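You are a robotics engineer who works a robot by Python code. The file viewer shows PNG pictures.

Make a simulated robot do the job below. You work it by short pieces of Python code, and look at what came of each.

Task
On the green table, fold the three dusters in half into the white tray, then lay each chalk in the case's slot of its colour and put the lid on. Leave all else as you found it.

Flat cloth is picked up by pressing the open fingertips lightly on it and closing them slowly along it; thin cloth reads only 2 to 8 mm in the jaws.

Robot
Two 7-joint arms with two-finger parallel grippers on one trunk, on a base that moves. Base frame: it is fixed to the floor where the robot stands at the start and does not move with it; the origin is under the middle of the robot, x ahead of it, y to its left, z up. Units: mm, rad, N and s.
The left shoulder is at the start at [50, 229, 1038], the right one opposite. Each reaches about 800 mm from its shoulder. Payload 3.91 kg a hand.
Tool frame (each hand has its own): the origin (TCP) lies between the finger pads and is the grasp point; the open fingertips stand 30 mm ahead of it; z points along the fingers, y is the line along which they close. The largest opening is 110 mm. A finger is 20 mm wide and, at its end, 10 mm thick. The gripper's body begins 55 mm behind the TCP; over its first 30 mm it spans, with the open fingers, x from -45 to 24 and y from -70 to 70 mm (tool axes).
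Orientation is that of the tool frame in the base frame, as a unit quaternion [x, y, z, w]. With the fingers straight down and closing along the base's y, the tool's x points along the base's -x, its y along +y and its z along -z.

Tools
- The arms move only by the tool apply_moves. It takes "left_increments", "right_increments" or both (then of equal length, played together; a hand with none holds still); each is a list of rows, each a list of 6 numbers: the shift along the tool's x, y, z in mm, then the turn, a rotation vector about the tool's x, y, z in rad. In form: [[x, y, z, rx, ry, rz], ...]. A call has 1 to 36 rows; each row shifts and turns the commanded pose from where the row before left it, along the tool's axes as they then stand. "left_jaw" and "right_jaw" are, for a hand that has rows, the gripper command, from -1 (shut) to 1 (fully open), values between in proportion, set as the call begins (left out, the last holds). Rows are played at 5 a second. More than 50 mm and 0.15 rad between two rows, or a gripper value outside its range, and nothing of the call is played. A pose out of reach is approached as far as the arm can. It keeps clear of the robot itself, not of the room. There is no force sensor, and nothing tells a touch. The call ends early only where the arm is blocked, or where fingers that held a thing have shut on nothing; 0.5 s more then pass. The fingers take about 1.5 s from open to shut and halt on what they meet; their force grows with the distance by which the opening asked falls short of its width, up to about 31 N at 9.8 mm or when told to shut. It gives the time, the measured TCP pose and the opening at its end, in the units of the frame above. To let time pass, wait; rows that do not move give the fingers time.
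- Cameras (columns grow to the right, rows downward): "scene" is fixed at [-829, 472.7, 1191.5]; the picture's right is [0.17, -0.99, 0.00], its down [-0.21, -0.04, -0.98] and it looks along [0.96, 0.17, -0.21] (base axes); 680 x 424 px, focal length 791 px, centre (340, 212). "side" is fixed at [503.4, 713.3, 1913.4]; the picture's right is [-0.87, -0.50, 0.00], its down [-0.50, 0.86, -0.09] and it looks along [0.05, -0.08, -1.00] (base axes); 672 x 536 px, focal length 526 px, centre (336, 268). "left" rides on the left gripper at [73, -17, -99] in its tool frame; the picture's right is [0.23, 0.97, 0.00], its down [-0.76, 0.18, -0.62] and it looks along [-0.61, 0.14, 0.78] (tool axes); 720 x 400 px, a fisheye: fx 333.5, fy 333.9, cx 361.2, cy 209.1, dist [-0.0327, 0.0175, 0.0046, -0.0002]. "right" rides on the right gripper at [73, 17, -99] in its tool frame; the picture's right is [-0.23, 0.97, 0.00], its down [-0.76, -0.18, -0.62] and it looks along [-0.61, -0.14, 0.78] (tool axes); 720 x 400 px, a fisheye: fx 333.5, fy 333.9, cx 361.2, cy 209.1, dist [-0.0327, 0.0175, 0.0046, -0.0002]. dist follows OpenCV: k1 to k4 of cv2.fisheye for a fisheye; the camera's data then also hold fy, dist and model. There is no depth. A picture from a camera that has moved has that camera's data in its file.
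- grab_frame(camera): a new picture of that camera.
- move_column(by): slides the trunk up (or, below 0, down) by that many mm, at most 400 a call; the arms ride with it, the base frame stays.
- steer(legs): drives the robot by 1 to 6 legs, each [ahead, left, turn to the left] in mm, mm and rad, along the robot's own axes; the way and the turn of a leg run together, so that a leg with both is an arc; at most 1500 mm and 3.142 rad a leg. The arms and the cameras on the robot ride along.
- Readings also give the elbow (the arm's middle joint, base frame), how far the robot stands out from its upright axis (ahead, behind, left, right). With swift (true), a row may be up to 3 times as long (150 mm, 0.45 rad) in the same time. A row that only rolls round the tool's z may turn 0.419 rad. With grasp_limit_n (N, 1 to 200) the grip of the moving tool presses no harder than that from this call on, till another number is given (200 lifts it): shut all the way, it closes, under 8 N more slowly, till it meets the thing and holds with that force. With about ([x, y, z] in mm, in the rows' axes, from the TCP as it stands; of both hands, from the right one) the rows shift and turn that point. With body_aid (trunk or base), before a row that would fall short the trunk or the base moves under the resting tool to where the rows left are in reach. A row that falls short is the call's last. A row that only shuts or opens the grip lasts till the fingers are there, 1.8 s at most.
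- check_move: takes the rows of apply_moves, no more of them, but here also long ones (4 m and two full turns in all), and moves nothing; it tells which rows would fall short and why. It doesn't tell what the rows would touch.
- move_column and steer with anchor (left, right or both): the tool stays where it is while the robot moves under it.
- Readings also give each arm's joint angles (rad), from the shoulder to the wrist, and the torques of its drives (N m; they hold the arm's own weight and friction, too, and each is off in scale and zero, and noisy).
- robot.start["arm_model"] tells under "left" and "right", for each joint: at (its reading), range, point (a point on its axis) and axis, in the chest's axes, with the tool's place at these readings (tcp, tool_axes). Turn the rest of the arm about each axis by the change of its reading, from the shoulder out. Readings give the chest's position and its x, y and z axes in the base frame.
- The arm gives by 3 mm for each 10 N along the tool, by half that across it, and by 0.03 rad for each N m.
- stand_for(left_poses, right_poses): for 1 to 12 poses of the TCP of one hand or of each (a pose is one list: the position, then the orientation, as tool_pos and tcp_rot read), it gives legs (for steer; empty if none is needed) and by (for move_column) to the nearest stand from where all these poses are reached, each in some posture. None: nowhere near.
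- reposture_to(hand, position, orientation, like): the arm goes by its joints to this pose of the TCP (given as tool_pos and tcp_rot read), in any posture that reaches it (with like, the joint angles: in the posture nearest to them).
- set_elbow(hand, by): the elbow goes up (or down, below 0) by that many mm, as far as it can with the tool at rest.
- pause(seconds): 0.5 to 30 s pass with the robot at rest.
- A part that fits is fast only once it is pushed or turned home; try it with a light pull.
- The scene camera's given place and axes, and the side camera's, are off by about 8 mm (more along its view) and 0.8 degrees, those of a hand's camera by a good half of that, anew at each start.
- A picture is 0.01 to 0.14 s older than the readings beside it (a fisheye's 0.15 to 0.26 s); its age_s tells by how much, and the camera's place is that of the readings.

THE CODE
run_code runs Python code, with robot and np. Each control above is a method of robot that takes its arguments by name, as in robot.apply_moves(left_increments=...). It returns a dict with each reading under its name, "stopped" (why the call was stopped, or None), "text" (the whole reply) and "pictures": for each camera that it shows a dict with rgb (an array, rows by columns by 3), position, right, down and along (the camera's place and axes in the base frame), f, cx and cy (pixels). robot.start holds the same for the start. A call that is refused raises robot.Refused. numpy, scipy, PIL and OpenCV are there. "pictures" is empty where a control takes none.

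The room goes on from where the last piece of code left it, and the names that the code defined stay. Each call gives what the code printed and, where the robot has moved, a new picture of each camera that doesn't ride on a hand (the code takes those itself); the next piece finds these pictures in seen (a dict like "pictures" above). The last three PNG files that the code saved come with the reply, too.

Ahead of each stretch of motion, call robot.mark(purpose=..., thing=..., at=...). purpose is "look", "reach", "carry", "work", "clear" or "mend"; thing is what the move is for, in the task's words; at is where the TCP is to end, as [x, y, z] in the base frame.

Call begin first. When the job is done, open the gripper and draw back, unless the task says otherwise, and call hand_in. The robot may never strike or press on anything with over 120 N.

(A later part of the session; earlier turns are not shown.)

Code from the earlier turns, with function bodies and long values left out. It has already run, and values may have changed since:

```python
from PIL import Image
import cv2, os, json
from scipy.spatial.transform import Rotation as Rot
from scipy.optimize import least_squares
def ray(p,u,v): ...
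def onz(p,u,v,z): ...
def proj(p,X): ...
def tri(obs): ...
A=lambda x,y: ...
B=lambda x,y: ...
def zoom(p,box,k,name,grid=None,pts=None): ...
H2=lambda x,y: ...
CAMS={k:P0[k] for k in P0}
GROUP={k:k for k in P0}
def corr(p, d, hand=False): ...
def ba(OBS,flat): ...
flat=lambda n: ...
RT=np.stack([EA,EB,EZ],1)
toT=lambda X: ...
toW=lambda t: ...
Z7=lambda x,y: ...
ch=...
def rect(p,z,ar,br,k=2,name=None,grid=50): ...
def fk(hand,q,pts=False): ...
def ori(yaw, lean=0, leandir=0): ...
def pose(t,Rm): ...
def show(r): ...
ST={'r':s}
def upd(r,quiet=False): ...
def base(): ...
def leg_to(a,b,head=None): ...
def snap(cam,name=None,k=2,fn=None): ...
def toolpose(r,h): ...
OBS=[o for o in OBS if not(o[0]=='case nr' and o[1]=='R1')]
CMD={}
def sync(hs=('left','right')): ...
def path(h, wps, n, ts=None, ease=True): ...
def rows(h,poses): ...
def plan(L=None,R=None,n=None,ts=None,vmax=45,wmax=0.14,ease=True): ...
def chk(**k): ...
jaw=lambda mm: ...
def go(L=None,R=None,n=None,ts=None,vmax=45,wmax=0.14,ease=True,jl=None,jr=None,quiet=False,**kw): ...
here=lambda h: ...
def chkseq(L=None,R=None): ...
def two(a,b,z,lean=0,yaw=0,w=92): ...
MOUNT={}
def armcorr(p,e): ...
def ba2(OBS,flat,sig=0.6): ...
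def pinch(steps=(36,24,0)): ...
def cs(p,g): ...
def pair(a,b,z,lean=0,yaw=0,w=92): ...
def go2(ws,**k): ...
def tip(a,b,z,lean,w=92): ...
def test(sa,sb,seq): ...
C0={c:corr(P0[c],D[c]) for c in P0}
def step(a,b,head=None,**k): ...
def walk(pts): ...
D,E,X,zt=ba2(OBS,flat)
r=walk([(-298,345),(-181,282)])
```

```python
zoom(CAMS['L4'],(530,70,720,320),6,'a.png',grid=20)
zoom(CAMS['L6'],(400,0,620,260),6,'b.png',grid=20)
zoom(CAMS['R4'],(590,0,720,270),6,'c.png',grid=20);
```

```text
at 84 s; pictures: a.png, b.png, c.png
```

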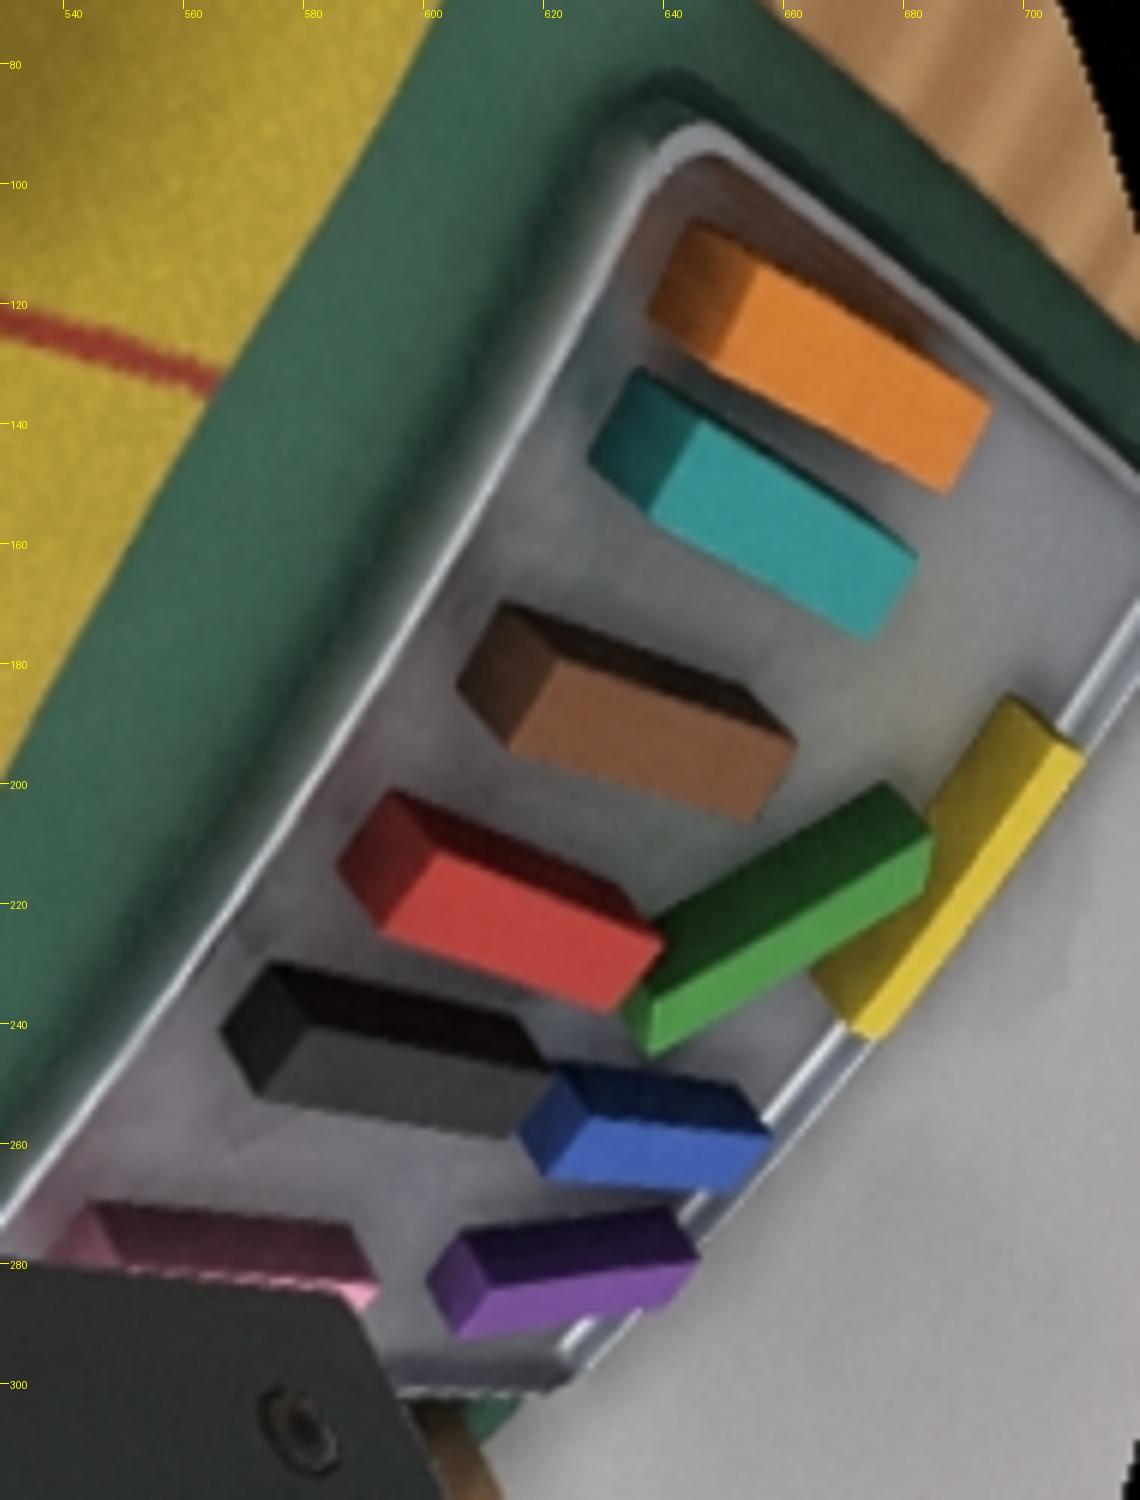

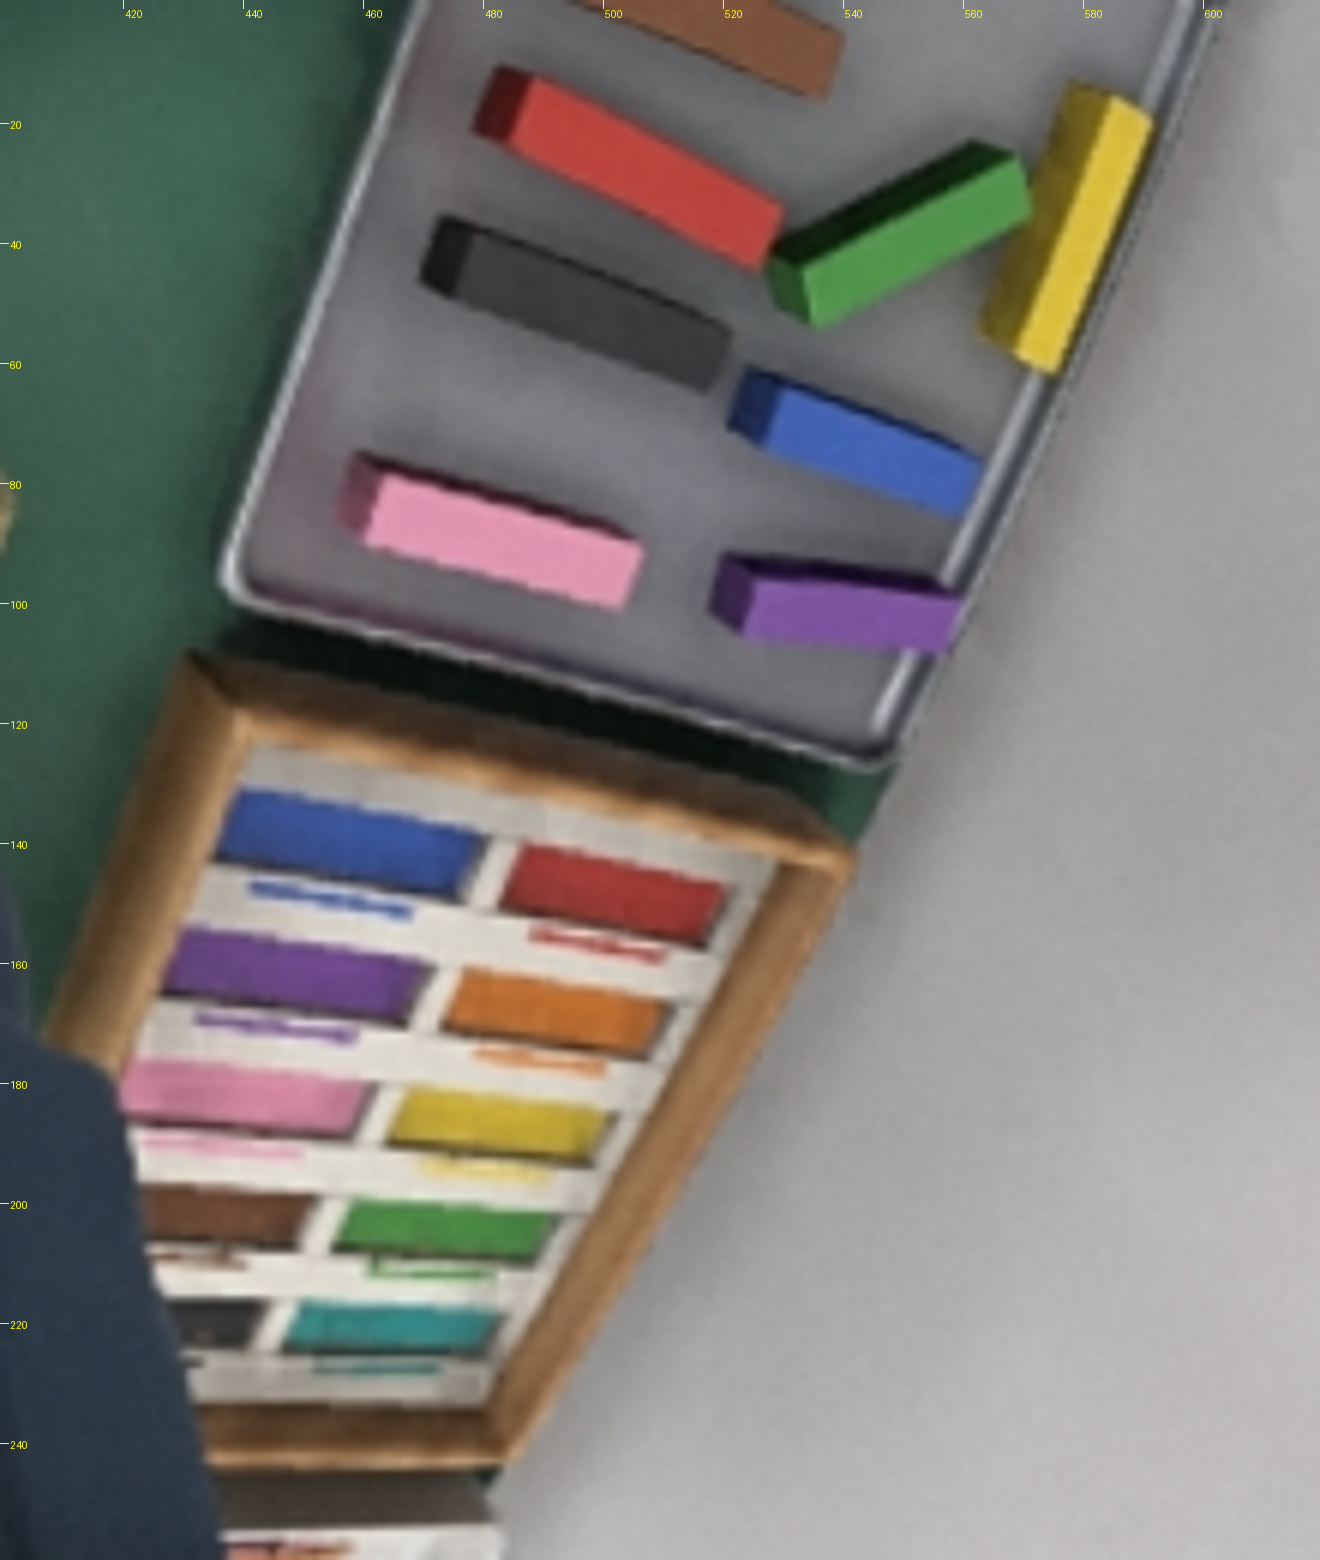

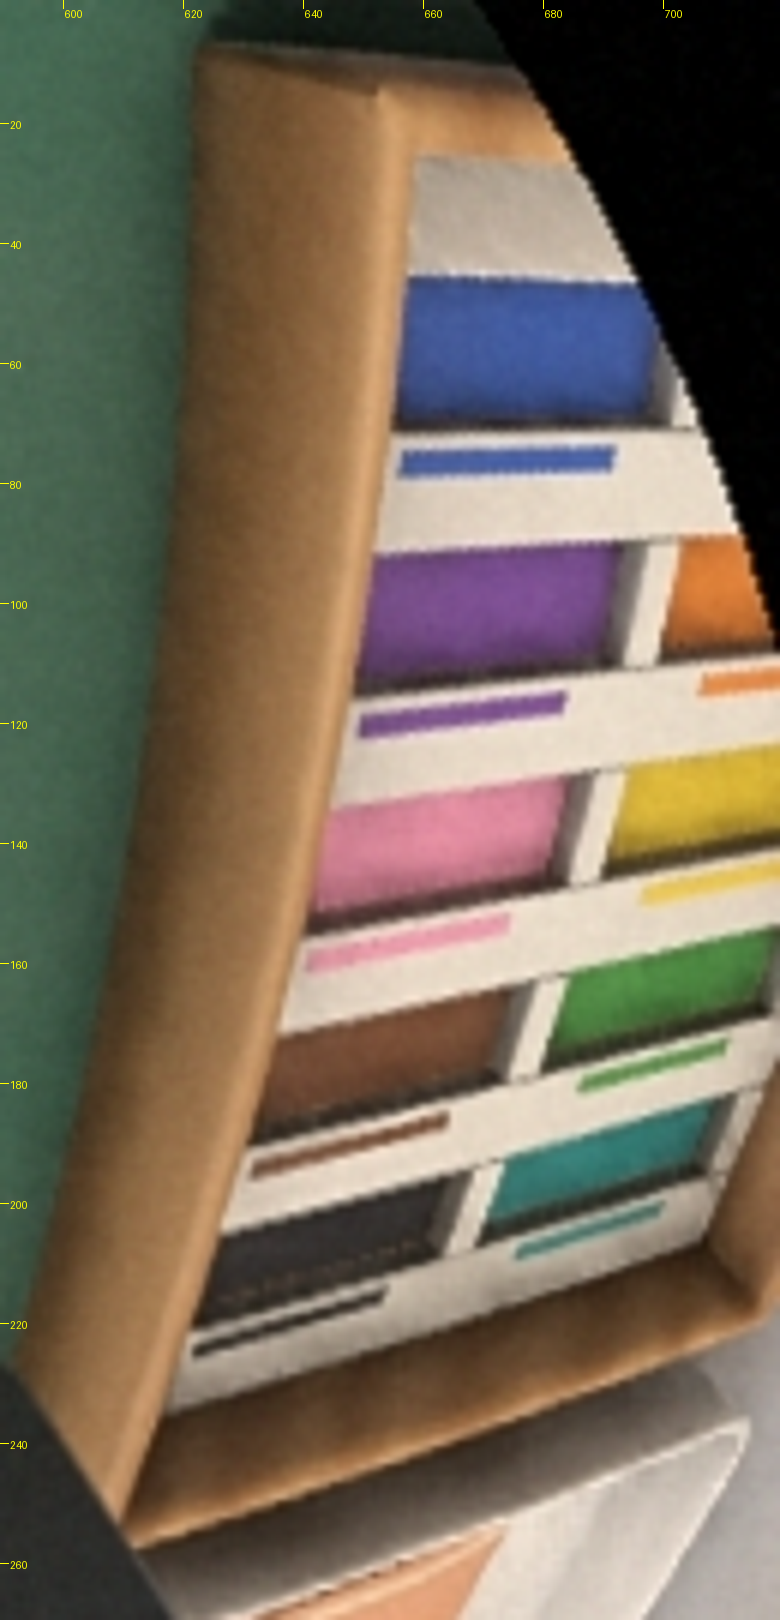

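```python
ZB=lambda box,k:(lambda x,y:(box[0]+(x+.5)/k-.5,box[1]+(y+.5)/k-.5))
CO=[]
def addc(pic,Z,d):
    for col,cs_ in d.items():
        for c,xy in cs_.items(): CO.append((pic,col,{'n':-1,'f':1}[c[0]],{'l':1,'r':-1}[c[1]],{'t':1,'b':0}[c[2]],*Z(*xy)))
addc('L4',ZB((530,70),6),{'orange':dict(nlt=(757,262),nrt=(712,358),flt=(993,408),frt=(945,495),nlb=(692,217),nrb=(646,314)),
'teal':dict(nlt=(700,418),nrt=(650,515),flt=(920,560),frt=(870,642),nlb=(638,365),nrb=(586,458)),
'brown':dict(nlt=(560,655),nrt=(508,750),flt=(798,742),frt=(754,823),nlb=(502,600),nrb=(455,687)),
'red':dict(nlt=(438,848),nrt=(380,932),flt=(665,943),frt=(612,1015),nlb=(390,788),nrb=(336,867)),
'black':dict(nlt=(312,1028),nrt=(260,1098),nlb=(270,960),nrb=(219,1030)),
'blue':dict(nlt=(592,1115),nrt=(548,1178),flt=(775,1135),frt=(728,1192),nlb=(560,1062),nrb=(516,1128)),
'purple':dict(nlt=(495,1288),nrt=(458,1338),flt=(700,1257),frt=(665,1308),nlb=(463,1230),nrb=(426,1280),flb=(668,1205)),
'green':dict(nlt=(648,1015),nrt=(650,1057),flt=(932,838),frt=(922,888),flb=(885,782)),
'yellow':dict(flt=(1058,738),frt=(1085,757),nlt=(852,1025),nrt=(878,1042),flb=(1008,690),nlb=(810,975))})
addc('L6',ZB((400,0),6),{'red':dict(nlt=(537,76),nrt=(508,148),flt=(785,208),frt=(757,272),nlb=(500,64),nrb=(472,132)),
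'black':dict(nlt=(476,230),nrt=(455,297),flt=(733,330),frt=(708,393),nlb=(440,213),nrb=(418,282)),
'pink':dict(nlt=(383,475),nrt=(365,543),flt=(643,548),frt=(622,610),nlb=(357,452),nrb=(338,520)),
'blue':dict(nlt=(787,388),nrt=(763,448),flt=(985,463),frt=(955,518),nlb=(748,366),nrb=(726,425)),
'purple':dict(nlt=(757,580),nrt=(742,638),flt=(963,600),frt=(945,652),nlb=(722,552),nrb=(708,607)),
'green':dict(nlt=(802,266),nrt=(816,330),flt=(1020,158),frt=(1032,213),flb=(975,138),nlb=(765,245)),
'yellow':dict(flt=(1113,95),frt=(1152,118),nlt=(1017,358),nrt=(1055,376),flb=(1072,78),nlb=(977,330)),'brown':dict(flt=(845,35),frt=(825,100))})
for k,(a,b) in ch.items():
    far,near=(a,b) if k not in('yellow',) else (a,b)
    CO.append(('side',k,1,0,1,*Z7(*far))); CO.append(('side',k,-1,0,1,*Z7(*near)))
CH={'purple':[456,578,11.6],'pink':[366,570,1.7],'blue':[442,612,3.7],'black':[365,616,1.1],'red':[366,644,-2.2],'green':[430,655,44.6],'yellow':[473,674,92.8],'brown':[366,675,4.4],'teal':[366,707,-.8],'orange':[363,729,4.1]}
cols=list(CH)
def cpt(c,dim,sx,sy,sz):
    y=np.radians(c[2]); x_,y_=sx*dim[0]/2,sy*dim[1]/2
    return np.array([c[0]+x_*np.cos(y)-y_*np.sin(y),c[1]+x_*np.sin(y)+y_*np.cos(y),dim[3]+sz*dim[2]])
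Z6=ZB((400,0),6)
def f(x):
    dim=x[:4]; C={k:x[4+3*i:7+3*i] for i,k in enumerate(cols)}; e4,e6=x[34:40],x[40:46]
    cam={'L4':armcorr(corr(CAMS['L4'],D['left']),e4),'L6':armcorr(corr(CAMS['L6'],D['left']),e6),'side':corr(CAMS['side'],D['side'])}
    r=[(proj(cam[o[0]],toW(cpt(C[o[1]],dim,*o[2:5])))[0]-o[5:])/.5 for o in CO]
    r+=[(proj(cam['L4'],X[o[0]])[0]-o[2:])/1. for o in OBS if o[1]=='L4']
    r+=[(proj(cam['L6'],X[n])[0]-Z6(*xy))/1. for n,xy in(('case nl',(243,712)),('case fl',(857,855)),('case fr',(512,1465)))]
    r+=[e4[:3]/3,e6[:3]/3,e4[3:]/.005,e6[3:]/.005]
    return np.concatenate(r)
R=least_squares(f,np.r_[60,13,13,762,np.ravel([CH[k] for k in cols]),np.zeros(12)],loss='soft_l1',x_scale='jac'); x=R.x
DIM=x[:4]; print('dim',DIM,'rms',np.sqrt(np.mean(R.fun**2)))
for i,k in enumerate(cols): CH[k]=x[4+3*i:7+3*i].copy(); print(k,CH[k])
print(x[34:37]@RT,x[40:43]@RT)
c4=armcorr(corr(CAMS['L4'],D['left']),x[34:40]); c6=armcorr(corr(CAMS['L6'],D['left']),x[40:46]); Z4=ZB((530,70),6)
for z in(766,768,770,772,774):
    print(z,'left rim outer/inner L4',toT(onz(c4,*Z4(930,280),z)),toT(onz(c4,*Z4(915,295),z)),'side',toT(onz(C0['side'],*Z7(350,1385),z)),'| near rim L4',toT(onz(c4,*Z4(330,720),z)),'L6',toT(onz(c6,*Z6(330,285),z)),'side',toT(onz(C0['side'],*Z7(686,1100),z)),'| far L6',toT(onz(c6,*Z6(1020,470),z)),'side',toT(onz(C0['side'],*Z7(135,900),z)))
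```

```text
dim [ 59.2  13.   12.5 765.6] rms 0.7473521713602445
purple [455.5 579.1  11.1]
pink [366.1 570.6   1.3]
blue [442.5 612.3   2.8]
black [365.8 616.8   0.3]
red [366.4 644.   -3. ]
green [430.4 655.4  44.5]
yellow [473.1 674.   91.7]
brown [366.1 675.9   3.1]
teal [366.2 707.6  -0.2]
orange [362.7 728.2   3. ]
[ 0.9  2.7 -2. ] [-1.  -3.6 -3.8]
766 left rim outer/inner L4 [382.7 745.  766. ] [381.2 742.2 766. ] side [404.1 744.2 766. ] | near rim L4 [319.1 658.5 766. ] L6 [320.1 604.4 766. ] side [316.8 643.9 766. ] | far L6 [496.7 621.6 766. ] side [494.6 609.4 766. ]
768 left rim outer/inner L4 [379.7 744.8 768. ] [378.2 742.  768. ] side [403.7 743.9 768. ] | near rim L4 [316.9 659.3 768. ] L6 [318.9 604.6 768. ] side [316.6 643.7 768. ] | far L6 [494.4 621.7 768. ] side [494.1 609.3 768. ]
770 left rim outer/inner L4 [376.7 744.7 770. ] [375.2 741.9 770. ] side [403.4 743.6 770. ] | near rim L4 [314.6 660.2 770. ] L6 [317.8 604.9 770. ] side [316.5 643.6 770. ] | far L6 [492.1 621.9 770. ] side [493.6 609.2 770. ]
772 left rim outer/inner L4 [373.7 744.5 772. ] [372.3 741.7 772. ] side [403.1 743.2 772. ] | near rim L4 [312.4 661.1 772. ] L6 [316.6 605.1 772. ] side [316.3 643.4 772. ] | far L6 [489.8 622.  772. ] side [493.2 609.1 772. ]
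774 left rim outer/inner L4 [370.7 744.3 774. ] [369.3 741.5 774. ] side [402.8 742.9 774. ] | near rim L4 [310.2 662.  774. ] L6 [315.5 605.3 774. ] side [316.1 643.2 774. ] | far L6 [487.5 622.1 774. ] side [492.7 609.  774. ]
at 84 s; pictures: none, as the robot has not moved
```

```python
robot.mark(purpose='clear',thing='yellow duster',at=list(toW((320,264,860))))
go(L=[here('left')],R=[here('right')],n=1,jl=16,jr=16,quiet=True)
go2([tip(330,170,826,22)],n=3,quiet=True)
robot.mark(purpose='reach',thing='teal chalk',at=list(toW((366,705,803))))
go(L=[((330,520,875),ori(-90,8)),((366,706,835),ori(-90))],R=[((250,60,870),ori(-90,8)),((190,45,880),ori(-90))],ts=[.57,1],jl=72,jr=110,vmax=45)
snap('left','L7',fn='l.png')
_=rect(cs(snap('side'),'side'),775,(280,520),(-20,360),4,'a.png')
```

```text
t 88.8 rows 12 stopped: None
  left [363.7 706.6 834.7] err [-2.3  0.6 -0.3] [ 0.   0.2 -0.1] gap 72.3 elb [  67.  747. 1043.] 
    q [1.607, 0.942, -1.679, 1.143, 1.623, -1.51, -1.372] tq [12.27, -0.59, 5.04, 0.42, -0.02, -0.03, 0.17]
  right [190.4  44.8 879.9] err [ 0.4 -0.2 -0.1] [ 0.1 -0.3  0.3] gap 110.0 elb [  33. -211. 1052.] 
    q [1.655, 1.065, -1.552, 2.154, -1.491, 1.62, -0.487] tq [9.13, -0.53, 7.17, 0.79, -0.05, 0.07, 0.41]
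at 89 s; pictures: scene, side, l.png, a.png
```

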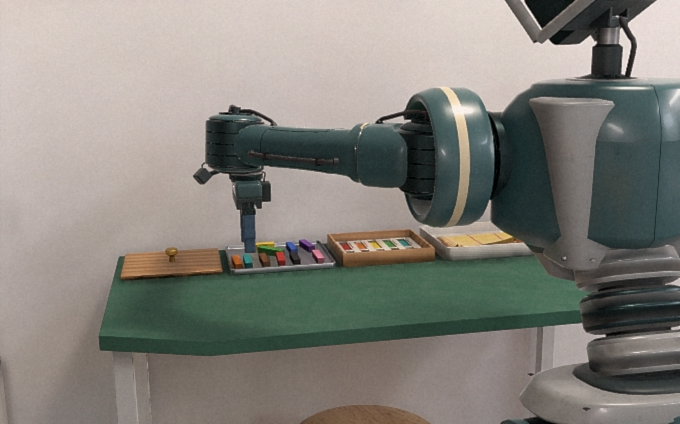

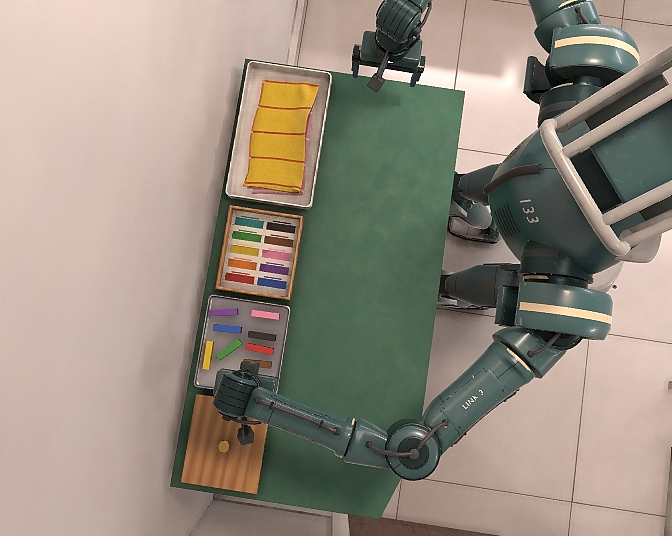

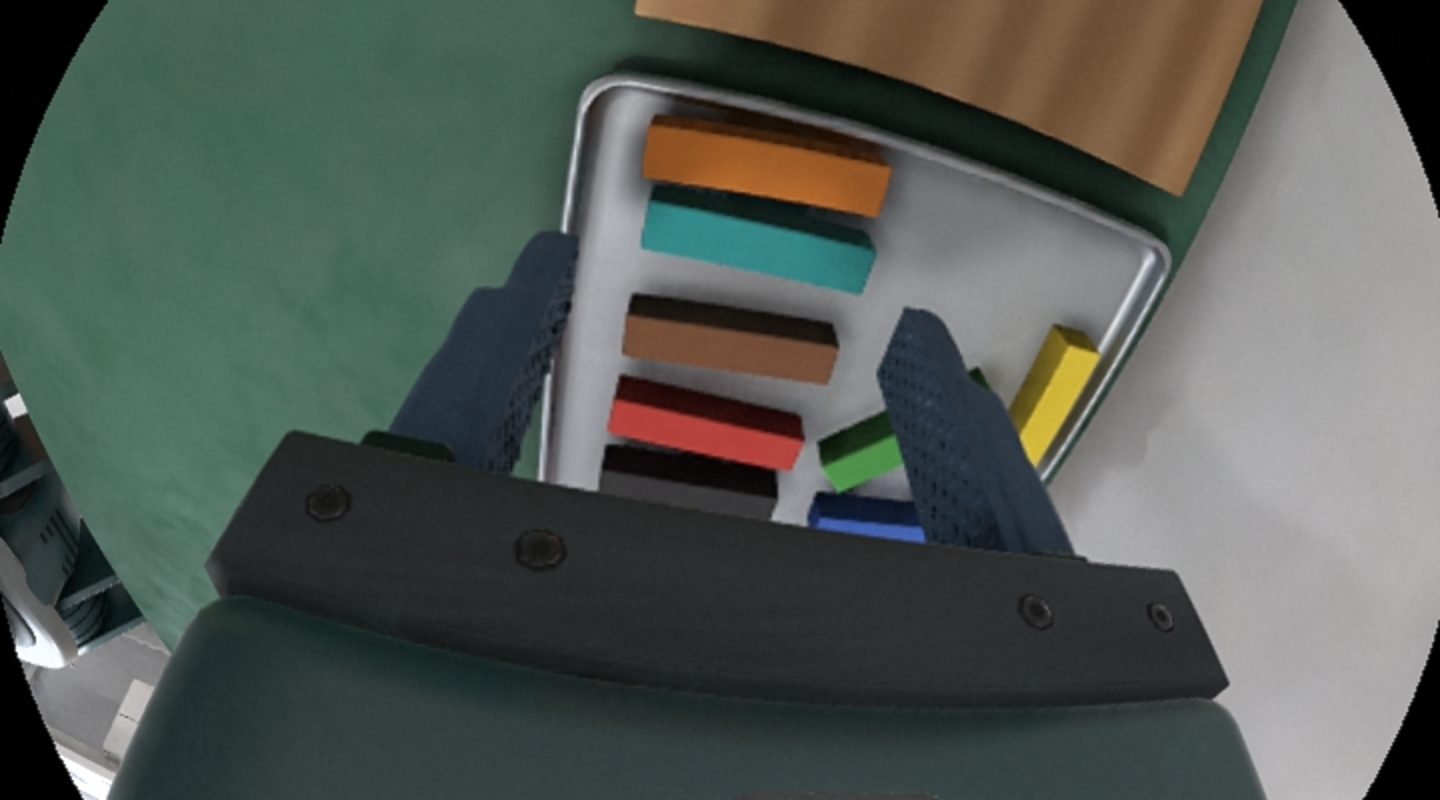

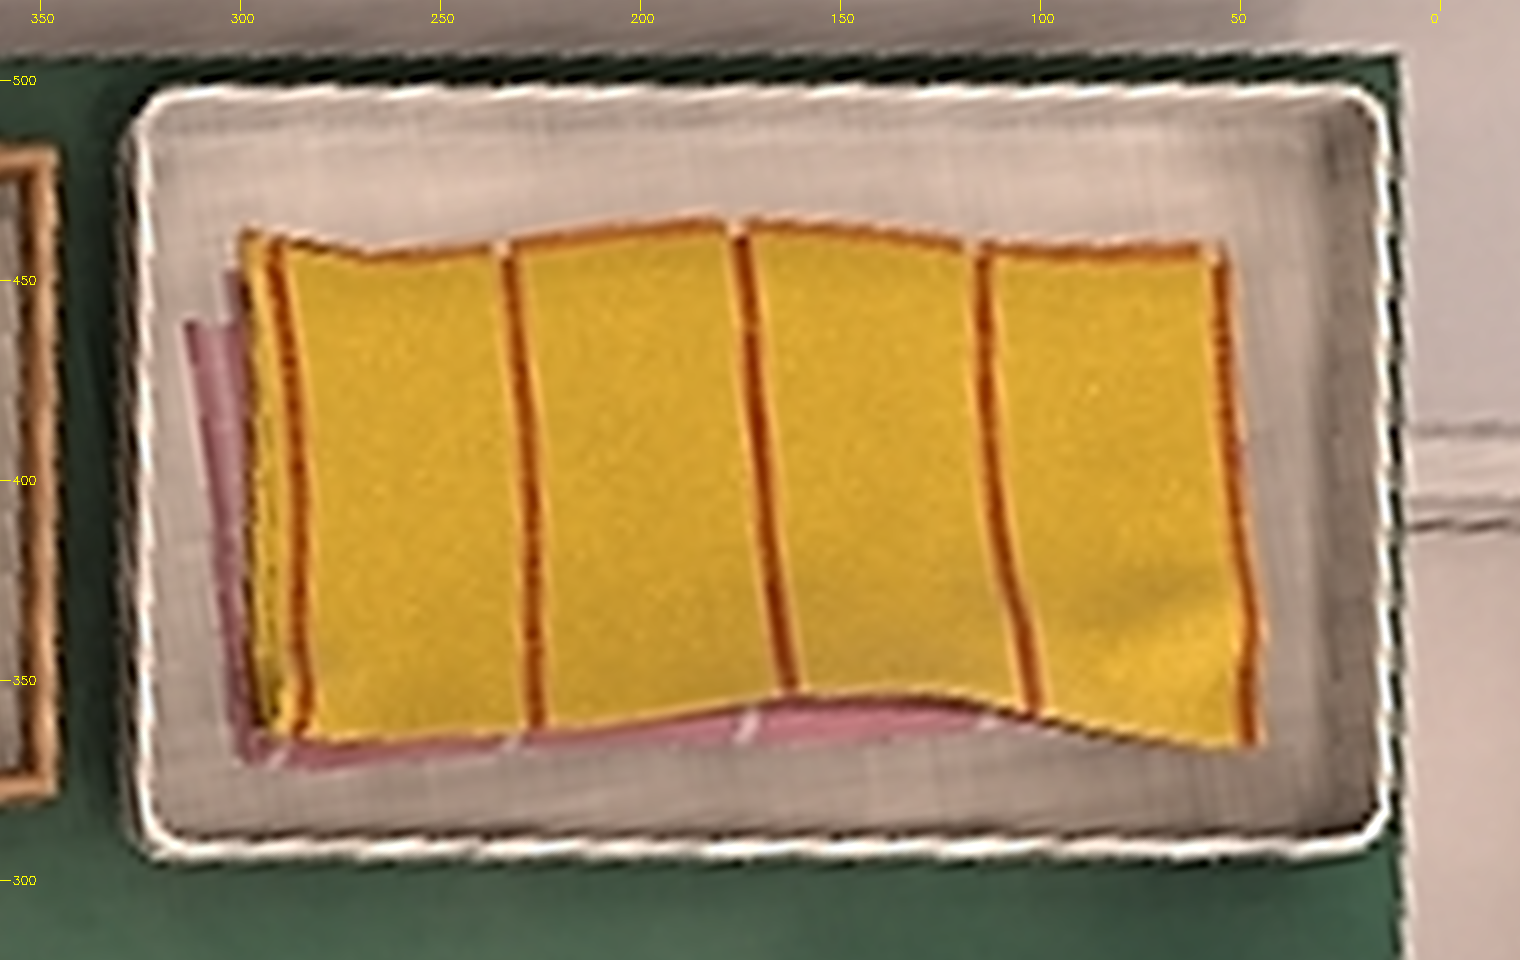

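```python
from scipy.ndimage import map_coordinates, gaussian_filter
from PIL import ImageDraw
def shot(name=None,fn=None):
    r=robot.grab_frame(camera='left'); p=dict(r['pictures']['left'])
    rr=r if 'left_tool_pos' in r else ST['r']
    p['tool']=toolpose(rr,'left'); p['gap']=rr['left_finger_gap']
    if name: CAMS[name]=p; GROUP[name]='left'
    if fn: Image.fromarray(p['rgb']).resize((1440,800),Image.BICUBIC).save(fn)
    return p
r=robot.grab_frame(camera='left'); print(list(r.keys())); 
p7=shot('L7'); print(toT(p7['tool'][0]),p7['age_s'], toT(p7['position']),toT(r['pictures']['left']['position']))
def boxhit(o,P,c,Rb,half,eps=0.6):
    # does the segment o->P pass through the box before reaching P
    ol=(o-c)@Rb; dl=(P-o)@Rb; L=np.linalg.norm(dl,axis=1); dl=dl/L[:,None]+1e-12
    t1=(-half-ol)/dl; t2=(half-ol)/dl; tn=np.minimum(t1,t2).max(1); tf=np.maximum(t1,t2).min(1)
    return (tn<tf)&(tf>0)&(tn<L-eps)
def Rz(deg): return Rot.from_euler('z',deg,degrees=True).as_matrix()
BODY=np.array([(143,210),(300,238),(450,265),(592,280),(620,340),(660,400),(40,400),(98,282)],np.float32)
def gripper_hides(p,cam,W):
    uv=proj(cam,W); h=np.array([cv2.pointPolygonTest(BODY,(float(u),float(v)),True)>-3 for u,v in uv])
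    h|=(uv[:,0]<4)|(uv[:,0]>715)|(uv[:,1]<4)|(uv[:,1]>395)|(np.hypot(uv[:,0]-361,uv[:,1]-209)>355)
    tp,Rt=p['tool']; o=corr(p,D['left'])['position']; sh=o-cam['position']; g=p['gap']/2+.9
    for sy in(-1,1):
        h|=boxhit(o,W+sh,tp+Rt@np.array([0,sy*(g+5.5),15]),Rt,np.array([11.5,7,16.5]))
        h|=boxhit(o,W+sh,tp+Rt@np.array([0,sy*(g+9),-25]),Rt,np.array([13,11,35]))
    return h
def box_edges(o,c,Rb,half):
    # visible edges as pairs of sign vectors
    ol=(o-c)@Rb; E_=[]
    for ax in range(3):
        i,j=[k for k in range(3) if k!=ax]
        for si in(-1,1):
            for sj in(-1,1):
                vi=(si*ol[i]-half[i])/np.linalg.norm(ol); vj=(sj*ol[j]-half[j])/np.linalg.norm(ol)
                if max(vi,vj)>0.12 and not(0<min(vi,vj)<0.12):
                    n=9 if ax==0 else 3
                    for t in np.linspace(-.8,.8,n) if ax==0 else(-.45,0,.45):
                        sgn=np.zeros(3); sgn[ax]=t; sgn[i]=si; sgn[j]=sj; E_.append((sgn,ax))
    return E_
def find_edges(p,cam,W,T,w):
    img=p.setdefault('sm',gaussian_filter(p['rgb'].astype(float),(.6,.6,0)))
    uv=proj(cam,W); tv=proj(cam,W+T*.5)-uv; tv/=np.linalg.norm(tv,axis=1)[:,None]; nv=np.stack([-tv[:,1],tv[:,0]],1)
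    ss=np.arange(-w-1,w+1.01,.25); prof=0
    for dt in(-1,0,1):
        Q=uv[:,None]+nv[:,None]*ss[None,:,None]+tv[:,None]*dt
        prof=prof+np.stack([map_coordinates(img[...,c],[Q[...,1],Q[...,0]],order=1,mode='nearest') for c in range(3)],-1)/3
    g=np.linalg.norm(prof[:,8:]-prof[:,:-8],axis=-1); s2=ss[4:-4]
    k=(g*np.exp(-.5*(s2/(w*1.0))**2)).argmax(1); off=np.zeros(len(W)); ok=np.zeros(len(W),bool)
    for i,kk in enumerate(k):
        while 0<kk<len(s2)-1 and max(g[i,kk-1],g[i,kk+1])>g[i,kk]: kk+=1 if g[i,kk+1]>g[i,kk-1] else -1
        if 0<kk<len(s2)-1 and g[i,kk]>14:
            a,b,c=g[i,kk-1:kk+2]; off[i]=s2[kk]+.25*.5*(a-c)/(a-2*b+c-1e-9); ok[i]=True
    return uv+nv*off[:,None],nv,ok
def chalk_samples(p,cam,CHs,dim):
    o=toT(cam['position']); out=[]; half=dim[:3]/2
    bx={k:(np.array([c[0],c[1],(c[3] if len(c)>3 else dim[3])+half[2]]),Rz(c[2])) for k,c in CHs.items()}
    for k,(c,Rb) in bx.items():
        E_=box_edges(o,c,Rb,half); S=np.array([e[0] for e in E_]); P=c+(S*half)@Rb.T; T=np.array([Rb[:,e[1]] for e in E_])
        h=gripper_hides(p,cam,toW(P))
        for k2,(c2,R2) in bx.items():
            if k2!=k: h|=boxhit(o,P,c2,R2,half+1.2)
        out+=[(k,S[i],P[i],T[i]) for i in np.where(~h)[0]]
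    return out
def chalk_obs(p,cam,CHs,dim,w):
    S=chalk_samples(p,cam,CHs,dim); q,nv,ok=find_edges(p,cam,toW(np.array([x[2] for x in S])),np.array([x[3] for x in S])@RT.T,w)
    return [S[i][0] for i in np.where(ok)[0]],np.array([x[1] for x in S])[ok],q[ok],nv[ok]
def cpts(names,S,CHs,dim):
    C=np.array([CHs[n][:3] for n in names]); z=np.array([CHs[n][3] if len(CHs[n])>3 else dim[3] for n in names]); y=np.radians(C[:,2]); l=S*dim[:3]/2
    return np.stack([C[:,0]+l[:,0]*np.cos(y)-l[:,1]*np.sin(y),C[:,1]+l[:,0]*np.sin(y)+l[:,1]*np.cos(y),z+dim[2]/2+l[:,2]],1)
def hcam(p,e): return armcorr(corr(p,D['left']),e)
def draw(p,cam,box,k,name,CHs=None,dim=None,segs=(),pts=None):
    im=zoom(p,box,k,None,pts=pts); d=ImageDraw.Draw(im); segs=list(segs)
    for n,c in (CHs or {}).items():
        cc=[(-1,-1),(1,-1),(1,1),(-1,1)]
        for i in range(4): segs.append(cpts([n,n],np.array([(*cc[i],1),(*cc[(i+1)%4],1)]),CHs,dim))
    for a,b in segs:
        uv=(proj(cam,toW(np.linspace(a,b,6)))-box[:2]+.5)*k; d.line([tuple(x) for x in uv],fill=(255,255,255))
    im.save(name)
draw(p7,hcam(p7,np.r_[RT@[0,-1,-2],0,0,0]),(260,20,600,290),4,'a.png',CH,DIM)
```

```text
['stopped', 'text', 'taken', 'pictures']
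[363.7 706.6 834.7] 0.197 [347.1 780.2 933.9] [347.1 780.2 933.9]
at 89 s; pictures: a.png
```

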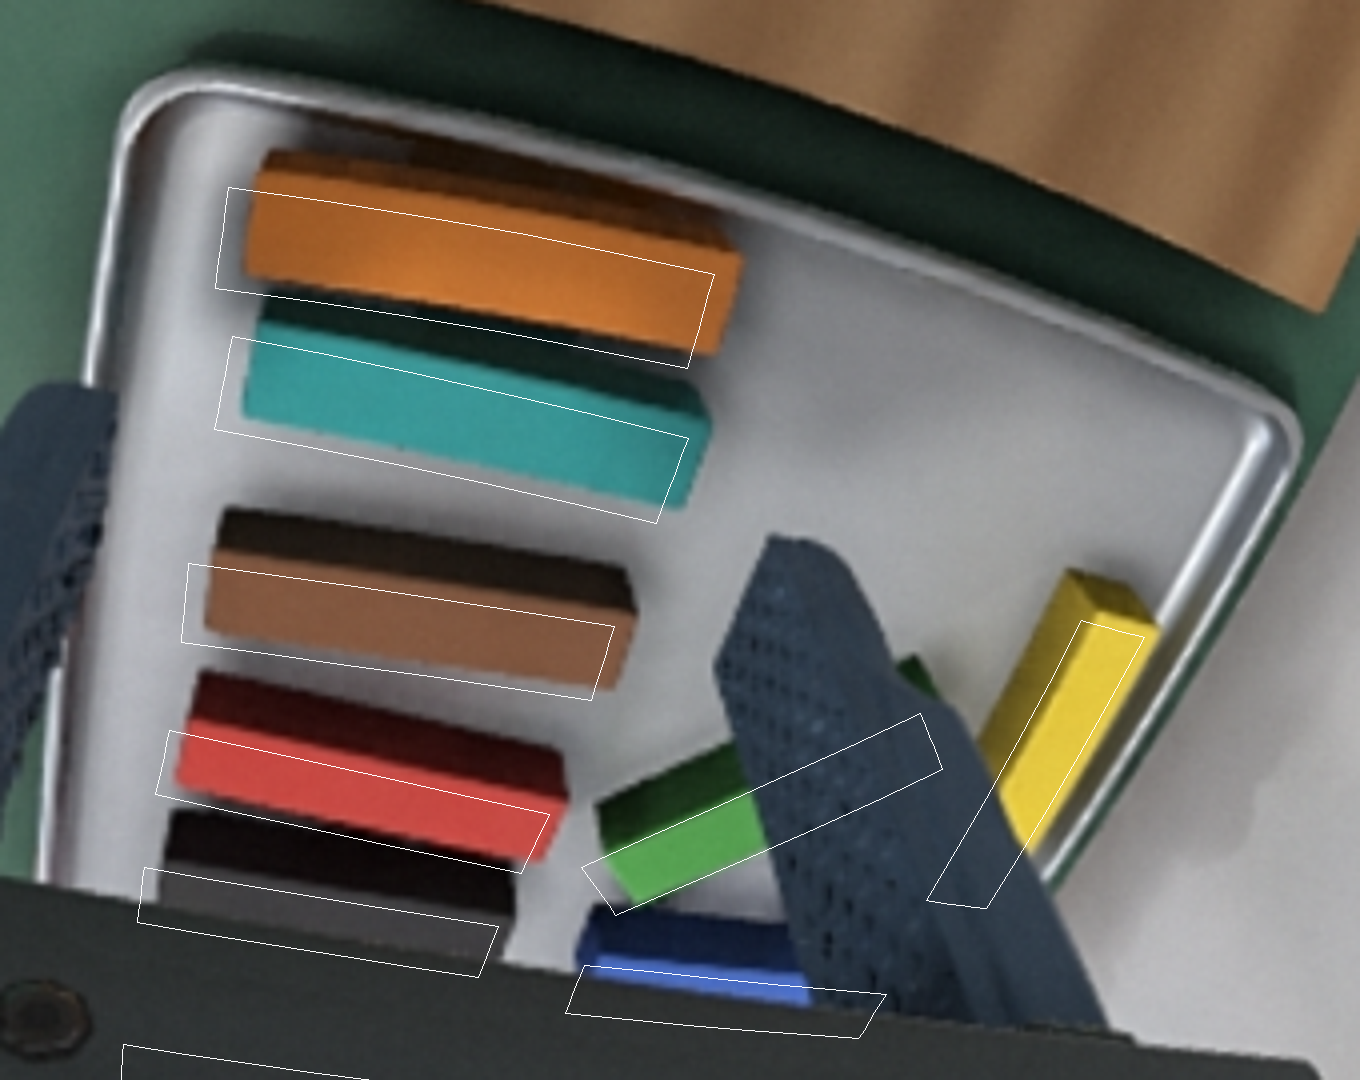

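```python
for nm,g in(('L4',48.1),('L6',2.1)):
    p=CAMS[nm]=dict(CAMS[nm]); p['gap']=g
def tool_of(p):
    M=MOUNT['left']; Rc=np.stack([p['right'],p['down'],p['along']],1); Rm_=np.stack([M['right'],M['down'],M['along']],1)
    Rt=Rot.from_matrix(Rc@np.linalg.inv(Rm_)).as_matrix(); return p['position']-Rt@M['position'],Rt
for nm in('L4','L6','L7'): CAMS[nm]['tool']=tool_of(CAMS[nm])
print(toT(CAMS['L7']['tool'][0]))
EE={'L4':x[34:40].copy(),'L6':x[40:46].copy(),'L7':np.r_[RT@[-3.2,-2.5,-2],0,0,0]}
def joint(pics,w):
    global DIM
    ob={n:chalk_obs(CAMS[n],hcam(CAMS[n],EE[n]),CH,DIM,w) for n in pics}; side=corr(CAMS['side'],D['side'])
    def f(x):
        dim=x[:4]; C={k:x[4+3*i:7+3*i] for i,k in enumerate(cols)}; r=[]
        for j,n in enumerate(pics):
            e=x[34+6*j:40+6*j]; cam=hcam(CAMS[n],e); nms,S,q,nv=ob[n]
            r.append(((proj(cam,toW(cpts(nms,S,C,dim)))-q)*nv).sum(1)/.4); r+=[e[:3]/3,e[3:]/.004]
            r+=[(proj(cam,X[o[0]])[0]-o[2:])/1. for o in OBS if o[1]==n]
        r+=[(proj(side,toW(cpt(C[o[1]],dim,*o[2:5])))[0]-o[5:])/.4 for o in CO if o[0]=='side']
        return np.concatenate(r)
    R=least_squares(f,np.r_[DIM,np.ravel([CH[k] for k in cols]),np.ravel([EE[n] for n in pics])],loss='cauchy',x_scale='jac'); x=R.x
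    DIM=x[:4].copy()
    for i,k in enumerate(cols): CH[k]=x[4+3*i:7+3*i].copy()
    for j,n in enumerate(pics): EE[n]=x[34+6*j:40+6*j].copy()
    return np.median(np.abs(R.fun))*.4
OBS+=[('lid nr','L7',*H2(635,15)),('lid fr','L7',*H2(1183,197)),('case nl','L6',*Z6(243,712)),('case fl','L6',*Z6(857,855)),('case fr','L6',*Z6(512,1465))]
for w in(4,2.5,2): print(joint(['L4','L6','L7'],w))
print(DIM); print({k:v.round(1).tolist() for k,v in CH.items()})
for n in EE: print(n,EE[n][:3]@RT,np.degrees(EE[n][3:]@RT).round(2).tolist())
draw(p7,hcam(p7,EE['L7']),(260,20,600,290),4,'a.png',CH,DIM)
```

```text
[364.  706.6 834.7]
0.12614851219109427
0.12761465719095164
0.1278017345657294
[ 59.3  13.5  13.1 764.5]
{'purple': [455.4, 579.1, 11.4], 'pink': [366.1, 570.5, 1.2], 'blue': [442.3, 612.3, 3.0], 'black': [366.1, 616.5, 0.1], 'red': [366.5, 644.0, -2.9], 'green': [430.6, 655.8, 44.6], 'yellow': [472.7, 674.1, 91.6], 'brown': [366.5, 676.0, 3.0], 'teal': [366.4, 707.8, 0.1], 'orange': [363.1, 728.5, 3.5]}
L4 [ 1.2  3.2 -1. ] [0.19, 0.25, 0.02]
L6 [ 0.8 -3.3 -1.8] [-0.34, 0.45, 0.02]
L7 [-2.2 -3.  -2.7] [-0.19, 0.12, 0.06]
at 89 s; pictures: a.png
```

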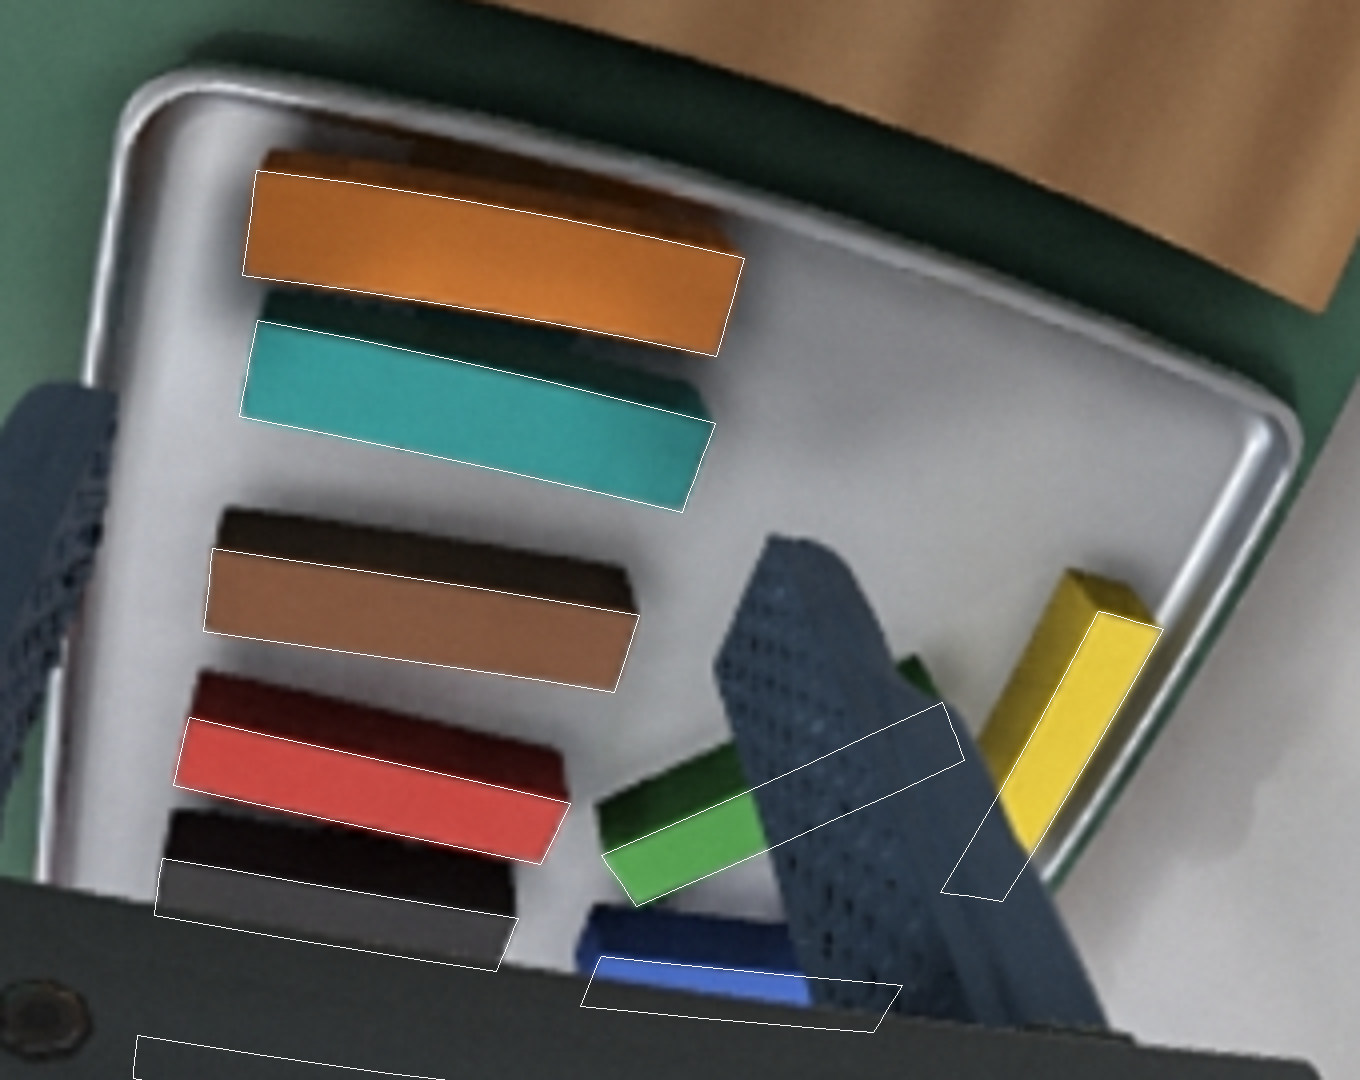

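```python
def tiperr(p,e):
    tp,Rt=p['tool']; t=tp+Rt[:,2]*29.6
    return (e[:3]+np.cross(e[3:],t-p['position']))@RT
def at_tip(t,Rm,err):
    return (np.array(t,float)-err-(RT.T@Rm[:,2])*29.6,Rm)
def truetip(err):
    p,Rm=toolpose(ST['r'],'left'); return toT(p+Rm[:,2]*29.6)+err
err=tiperr(p7,EE['L7']); print(err)
go(L=[at_tip((366.4,704.8,772),ori(-90),err)],n=5,jl=69)
print(truetip(err))
p=shot('L8','l.png')
```

```text
[-2.4 -3.4 -2.5]
t 90.1 rows 5 stopped: None
  left [366.7 708.5 803.6] err [-2.1  0.4 -0.5] [0.  0.2 0.4] gap 69.4 elb [  71.  743. 1033.] 
    q [1.543, 0.925, -1.691, 1.108, 1.62, -1.438, -1.379] tq [12.07, -0.27, 5.19, 0.06, 0.04, 0.01, 0.13]
[364.2 705.2 771.5]
at 90 s; pictures: scene, side, l.png
```

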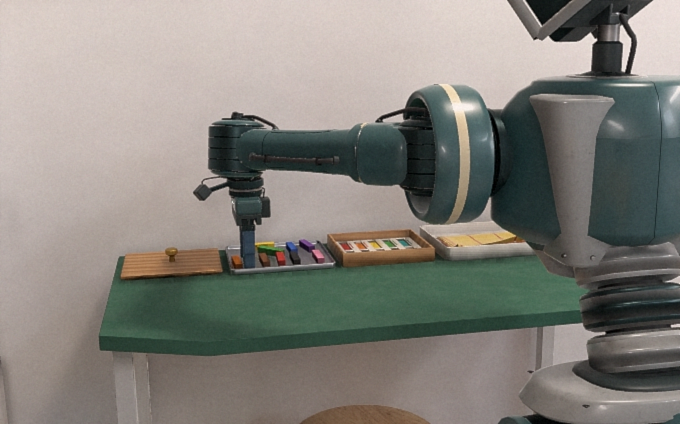

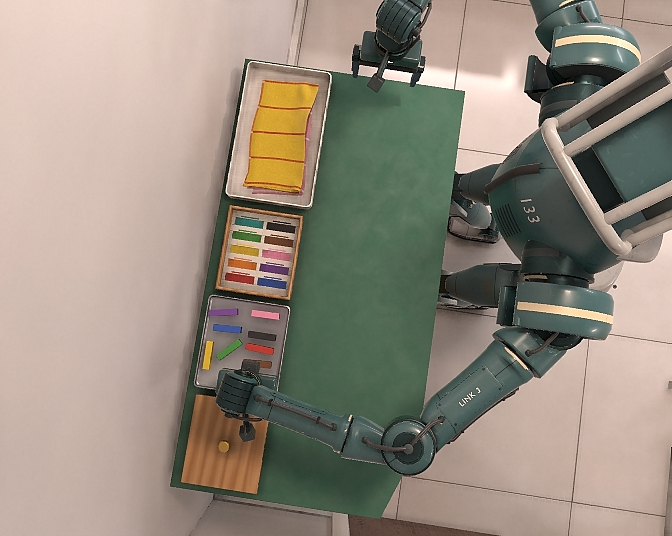

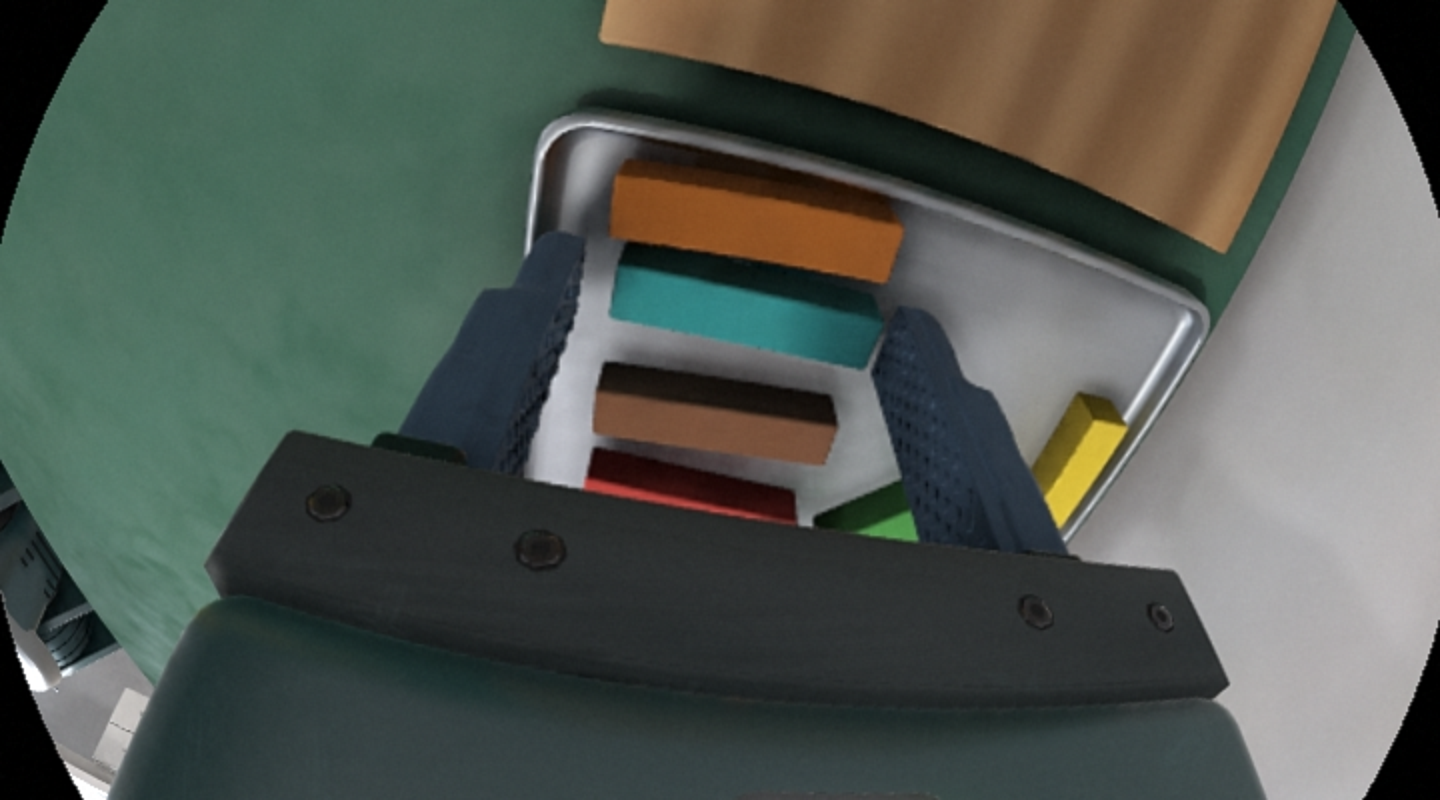

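```python
def locate(p,e0=None,CHs=None,ws=(5,3,2),slots=False,prior=3):
    e=np.r_[RT@[-1.5,-3,-2.5],0,0,0] if e0 is None else e0.copy(); CHs=CH if CHs is None else CHs
    for w in ws:
        nms,S,q,nv=chalk_obs(p,hcam(p,e),CHs,DIM,w); W=toW(cpts(nms,S,CHs,DIM))
        R=least_squares(lambda e:np.r_[((proj(hcam(p,e),W)-q)*nv).sum(1)/(.4 if w<3 else 1),e[:3]/prior,e[3:]/.004],e,loss='cauchy',x_scale='jac'); e=R.x
    print('located: n',len(W),'med',(np.median(np.abs(R.fun))*.4).round(2),'tip err',tiperr(p,e),'rot',np.degrees(e[3:]@RT).round(2).tolist())
    return e
EE['L8']=locate(p,EE['L7'])
pm,_=toolpose(ST['r'],'left'); CMD['left']=(CMD['left'][0]+RT@[-2.2,.4,-.3],Rz(.25)@CMD['left'][1])
err=tiperr(p,EE['L8'])
go(L=[at_tip((366.2,705,771.7),ori(-90),err)],n=1,jl=0,grasp_limit_n=12)
go(L=[here('left')],n=2)
```

```text
located: n 142 med 0.18 tip err [-2.2 -1.  -1.3] rot [0.48, 0.53, -0.1]
t 91.0 rows 1 stopped: None
  left [369.1 706.1 802.3] err [ 0.7  0.1 -0.3] [0.1 0.1 0. ] gap 59.3 elb [  73.  741. 1032.] 
    q [1.539, 0.915, -1.689, 1.1, 1.618, -1.436, -1.386] tq [11.87, -0.28, 5.12, -0.11, 0.12, 0.06, 0.13]
t 91.5 rows 2 stopped: None
  left [369.1 706.2 802.3] err [ 0.7  0.2 -0.3] [0.1 0.1 0. ] gap 59.3 elb [  73.  741. 1032.] 
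    q [1.539, 0.915, -1.689, 1.098, 1.618, -1.435, -1.386] tq [12.11, 0.04, 4.98, 0.24, 0.09, -0.02, 0.12]
at 92 s; pictures: scene, side
```

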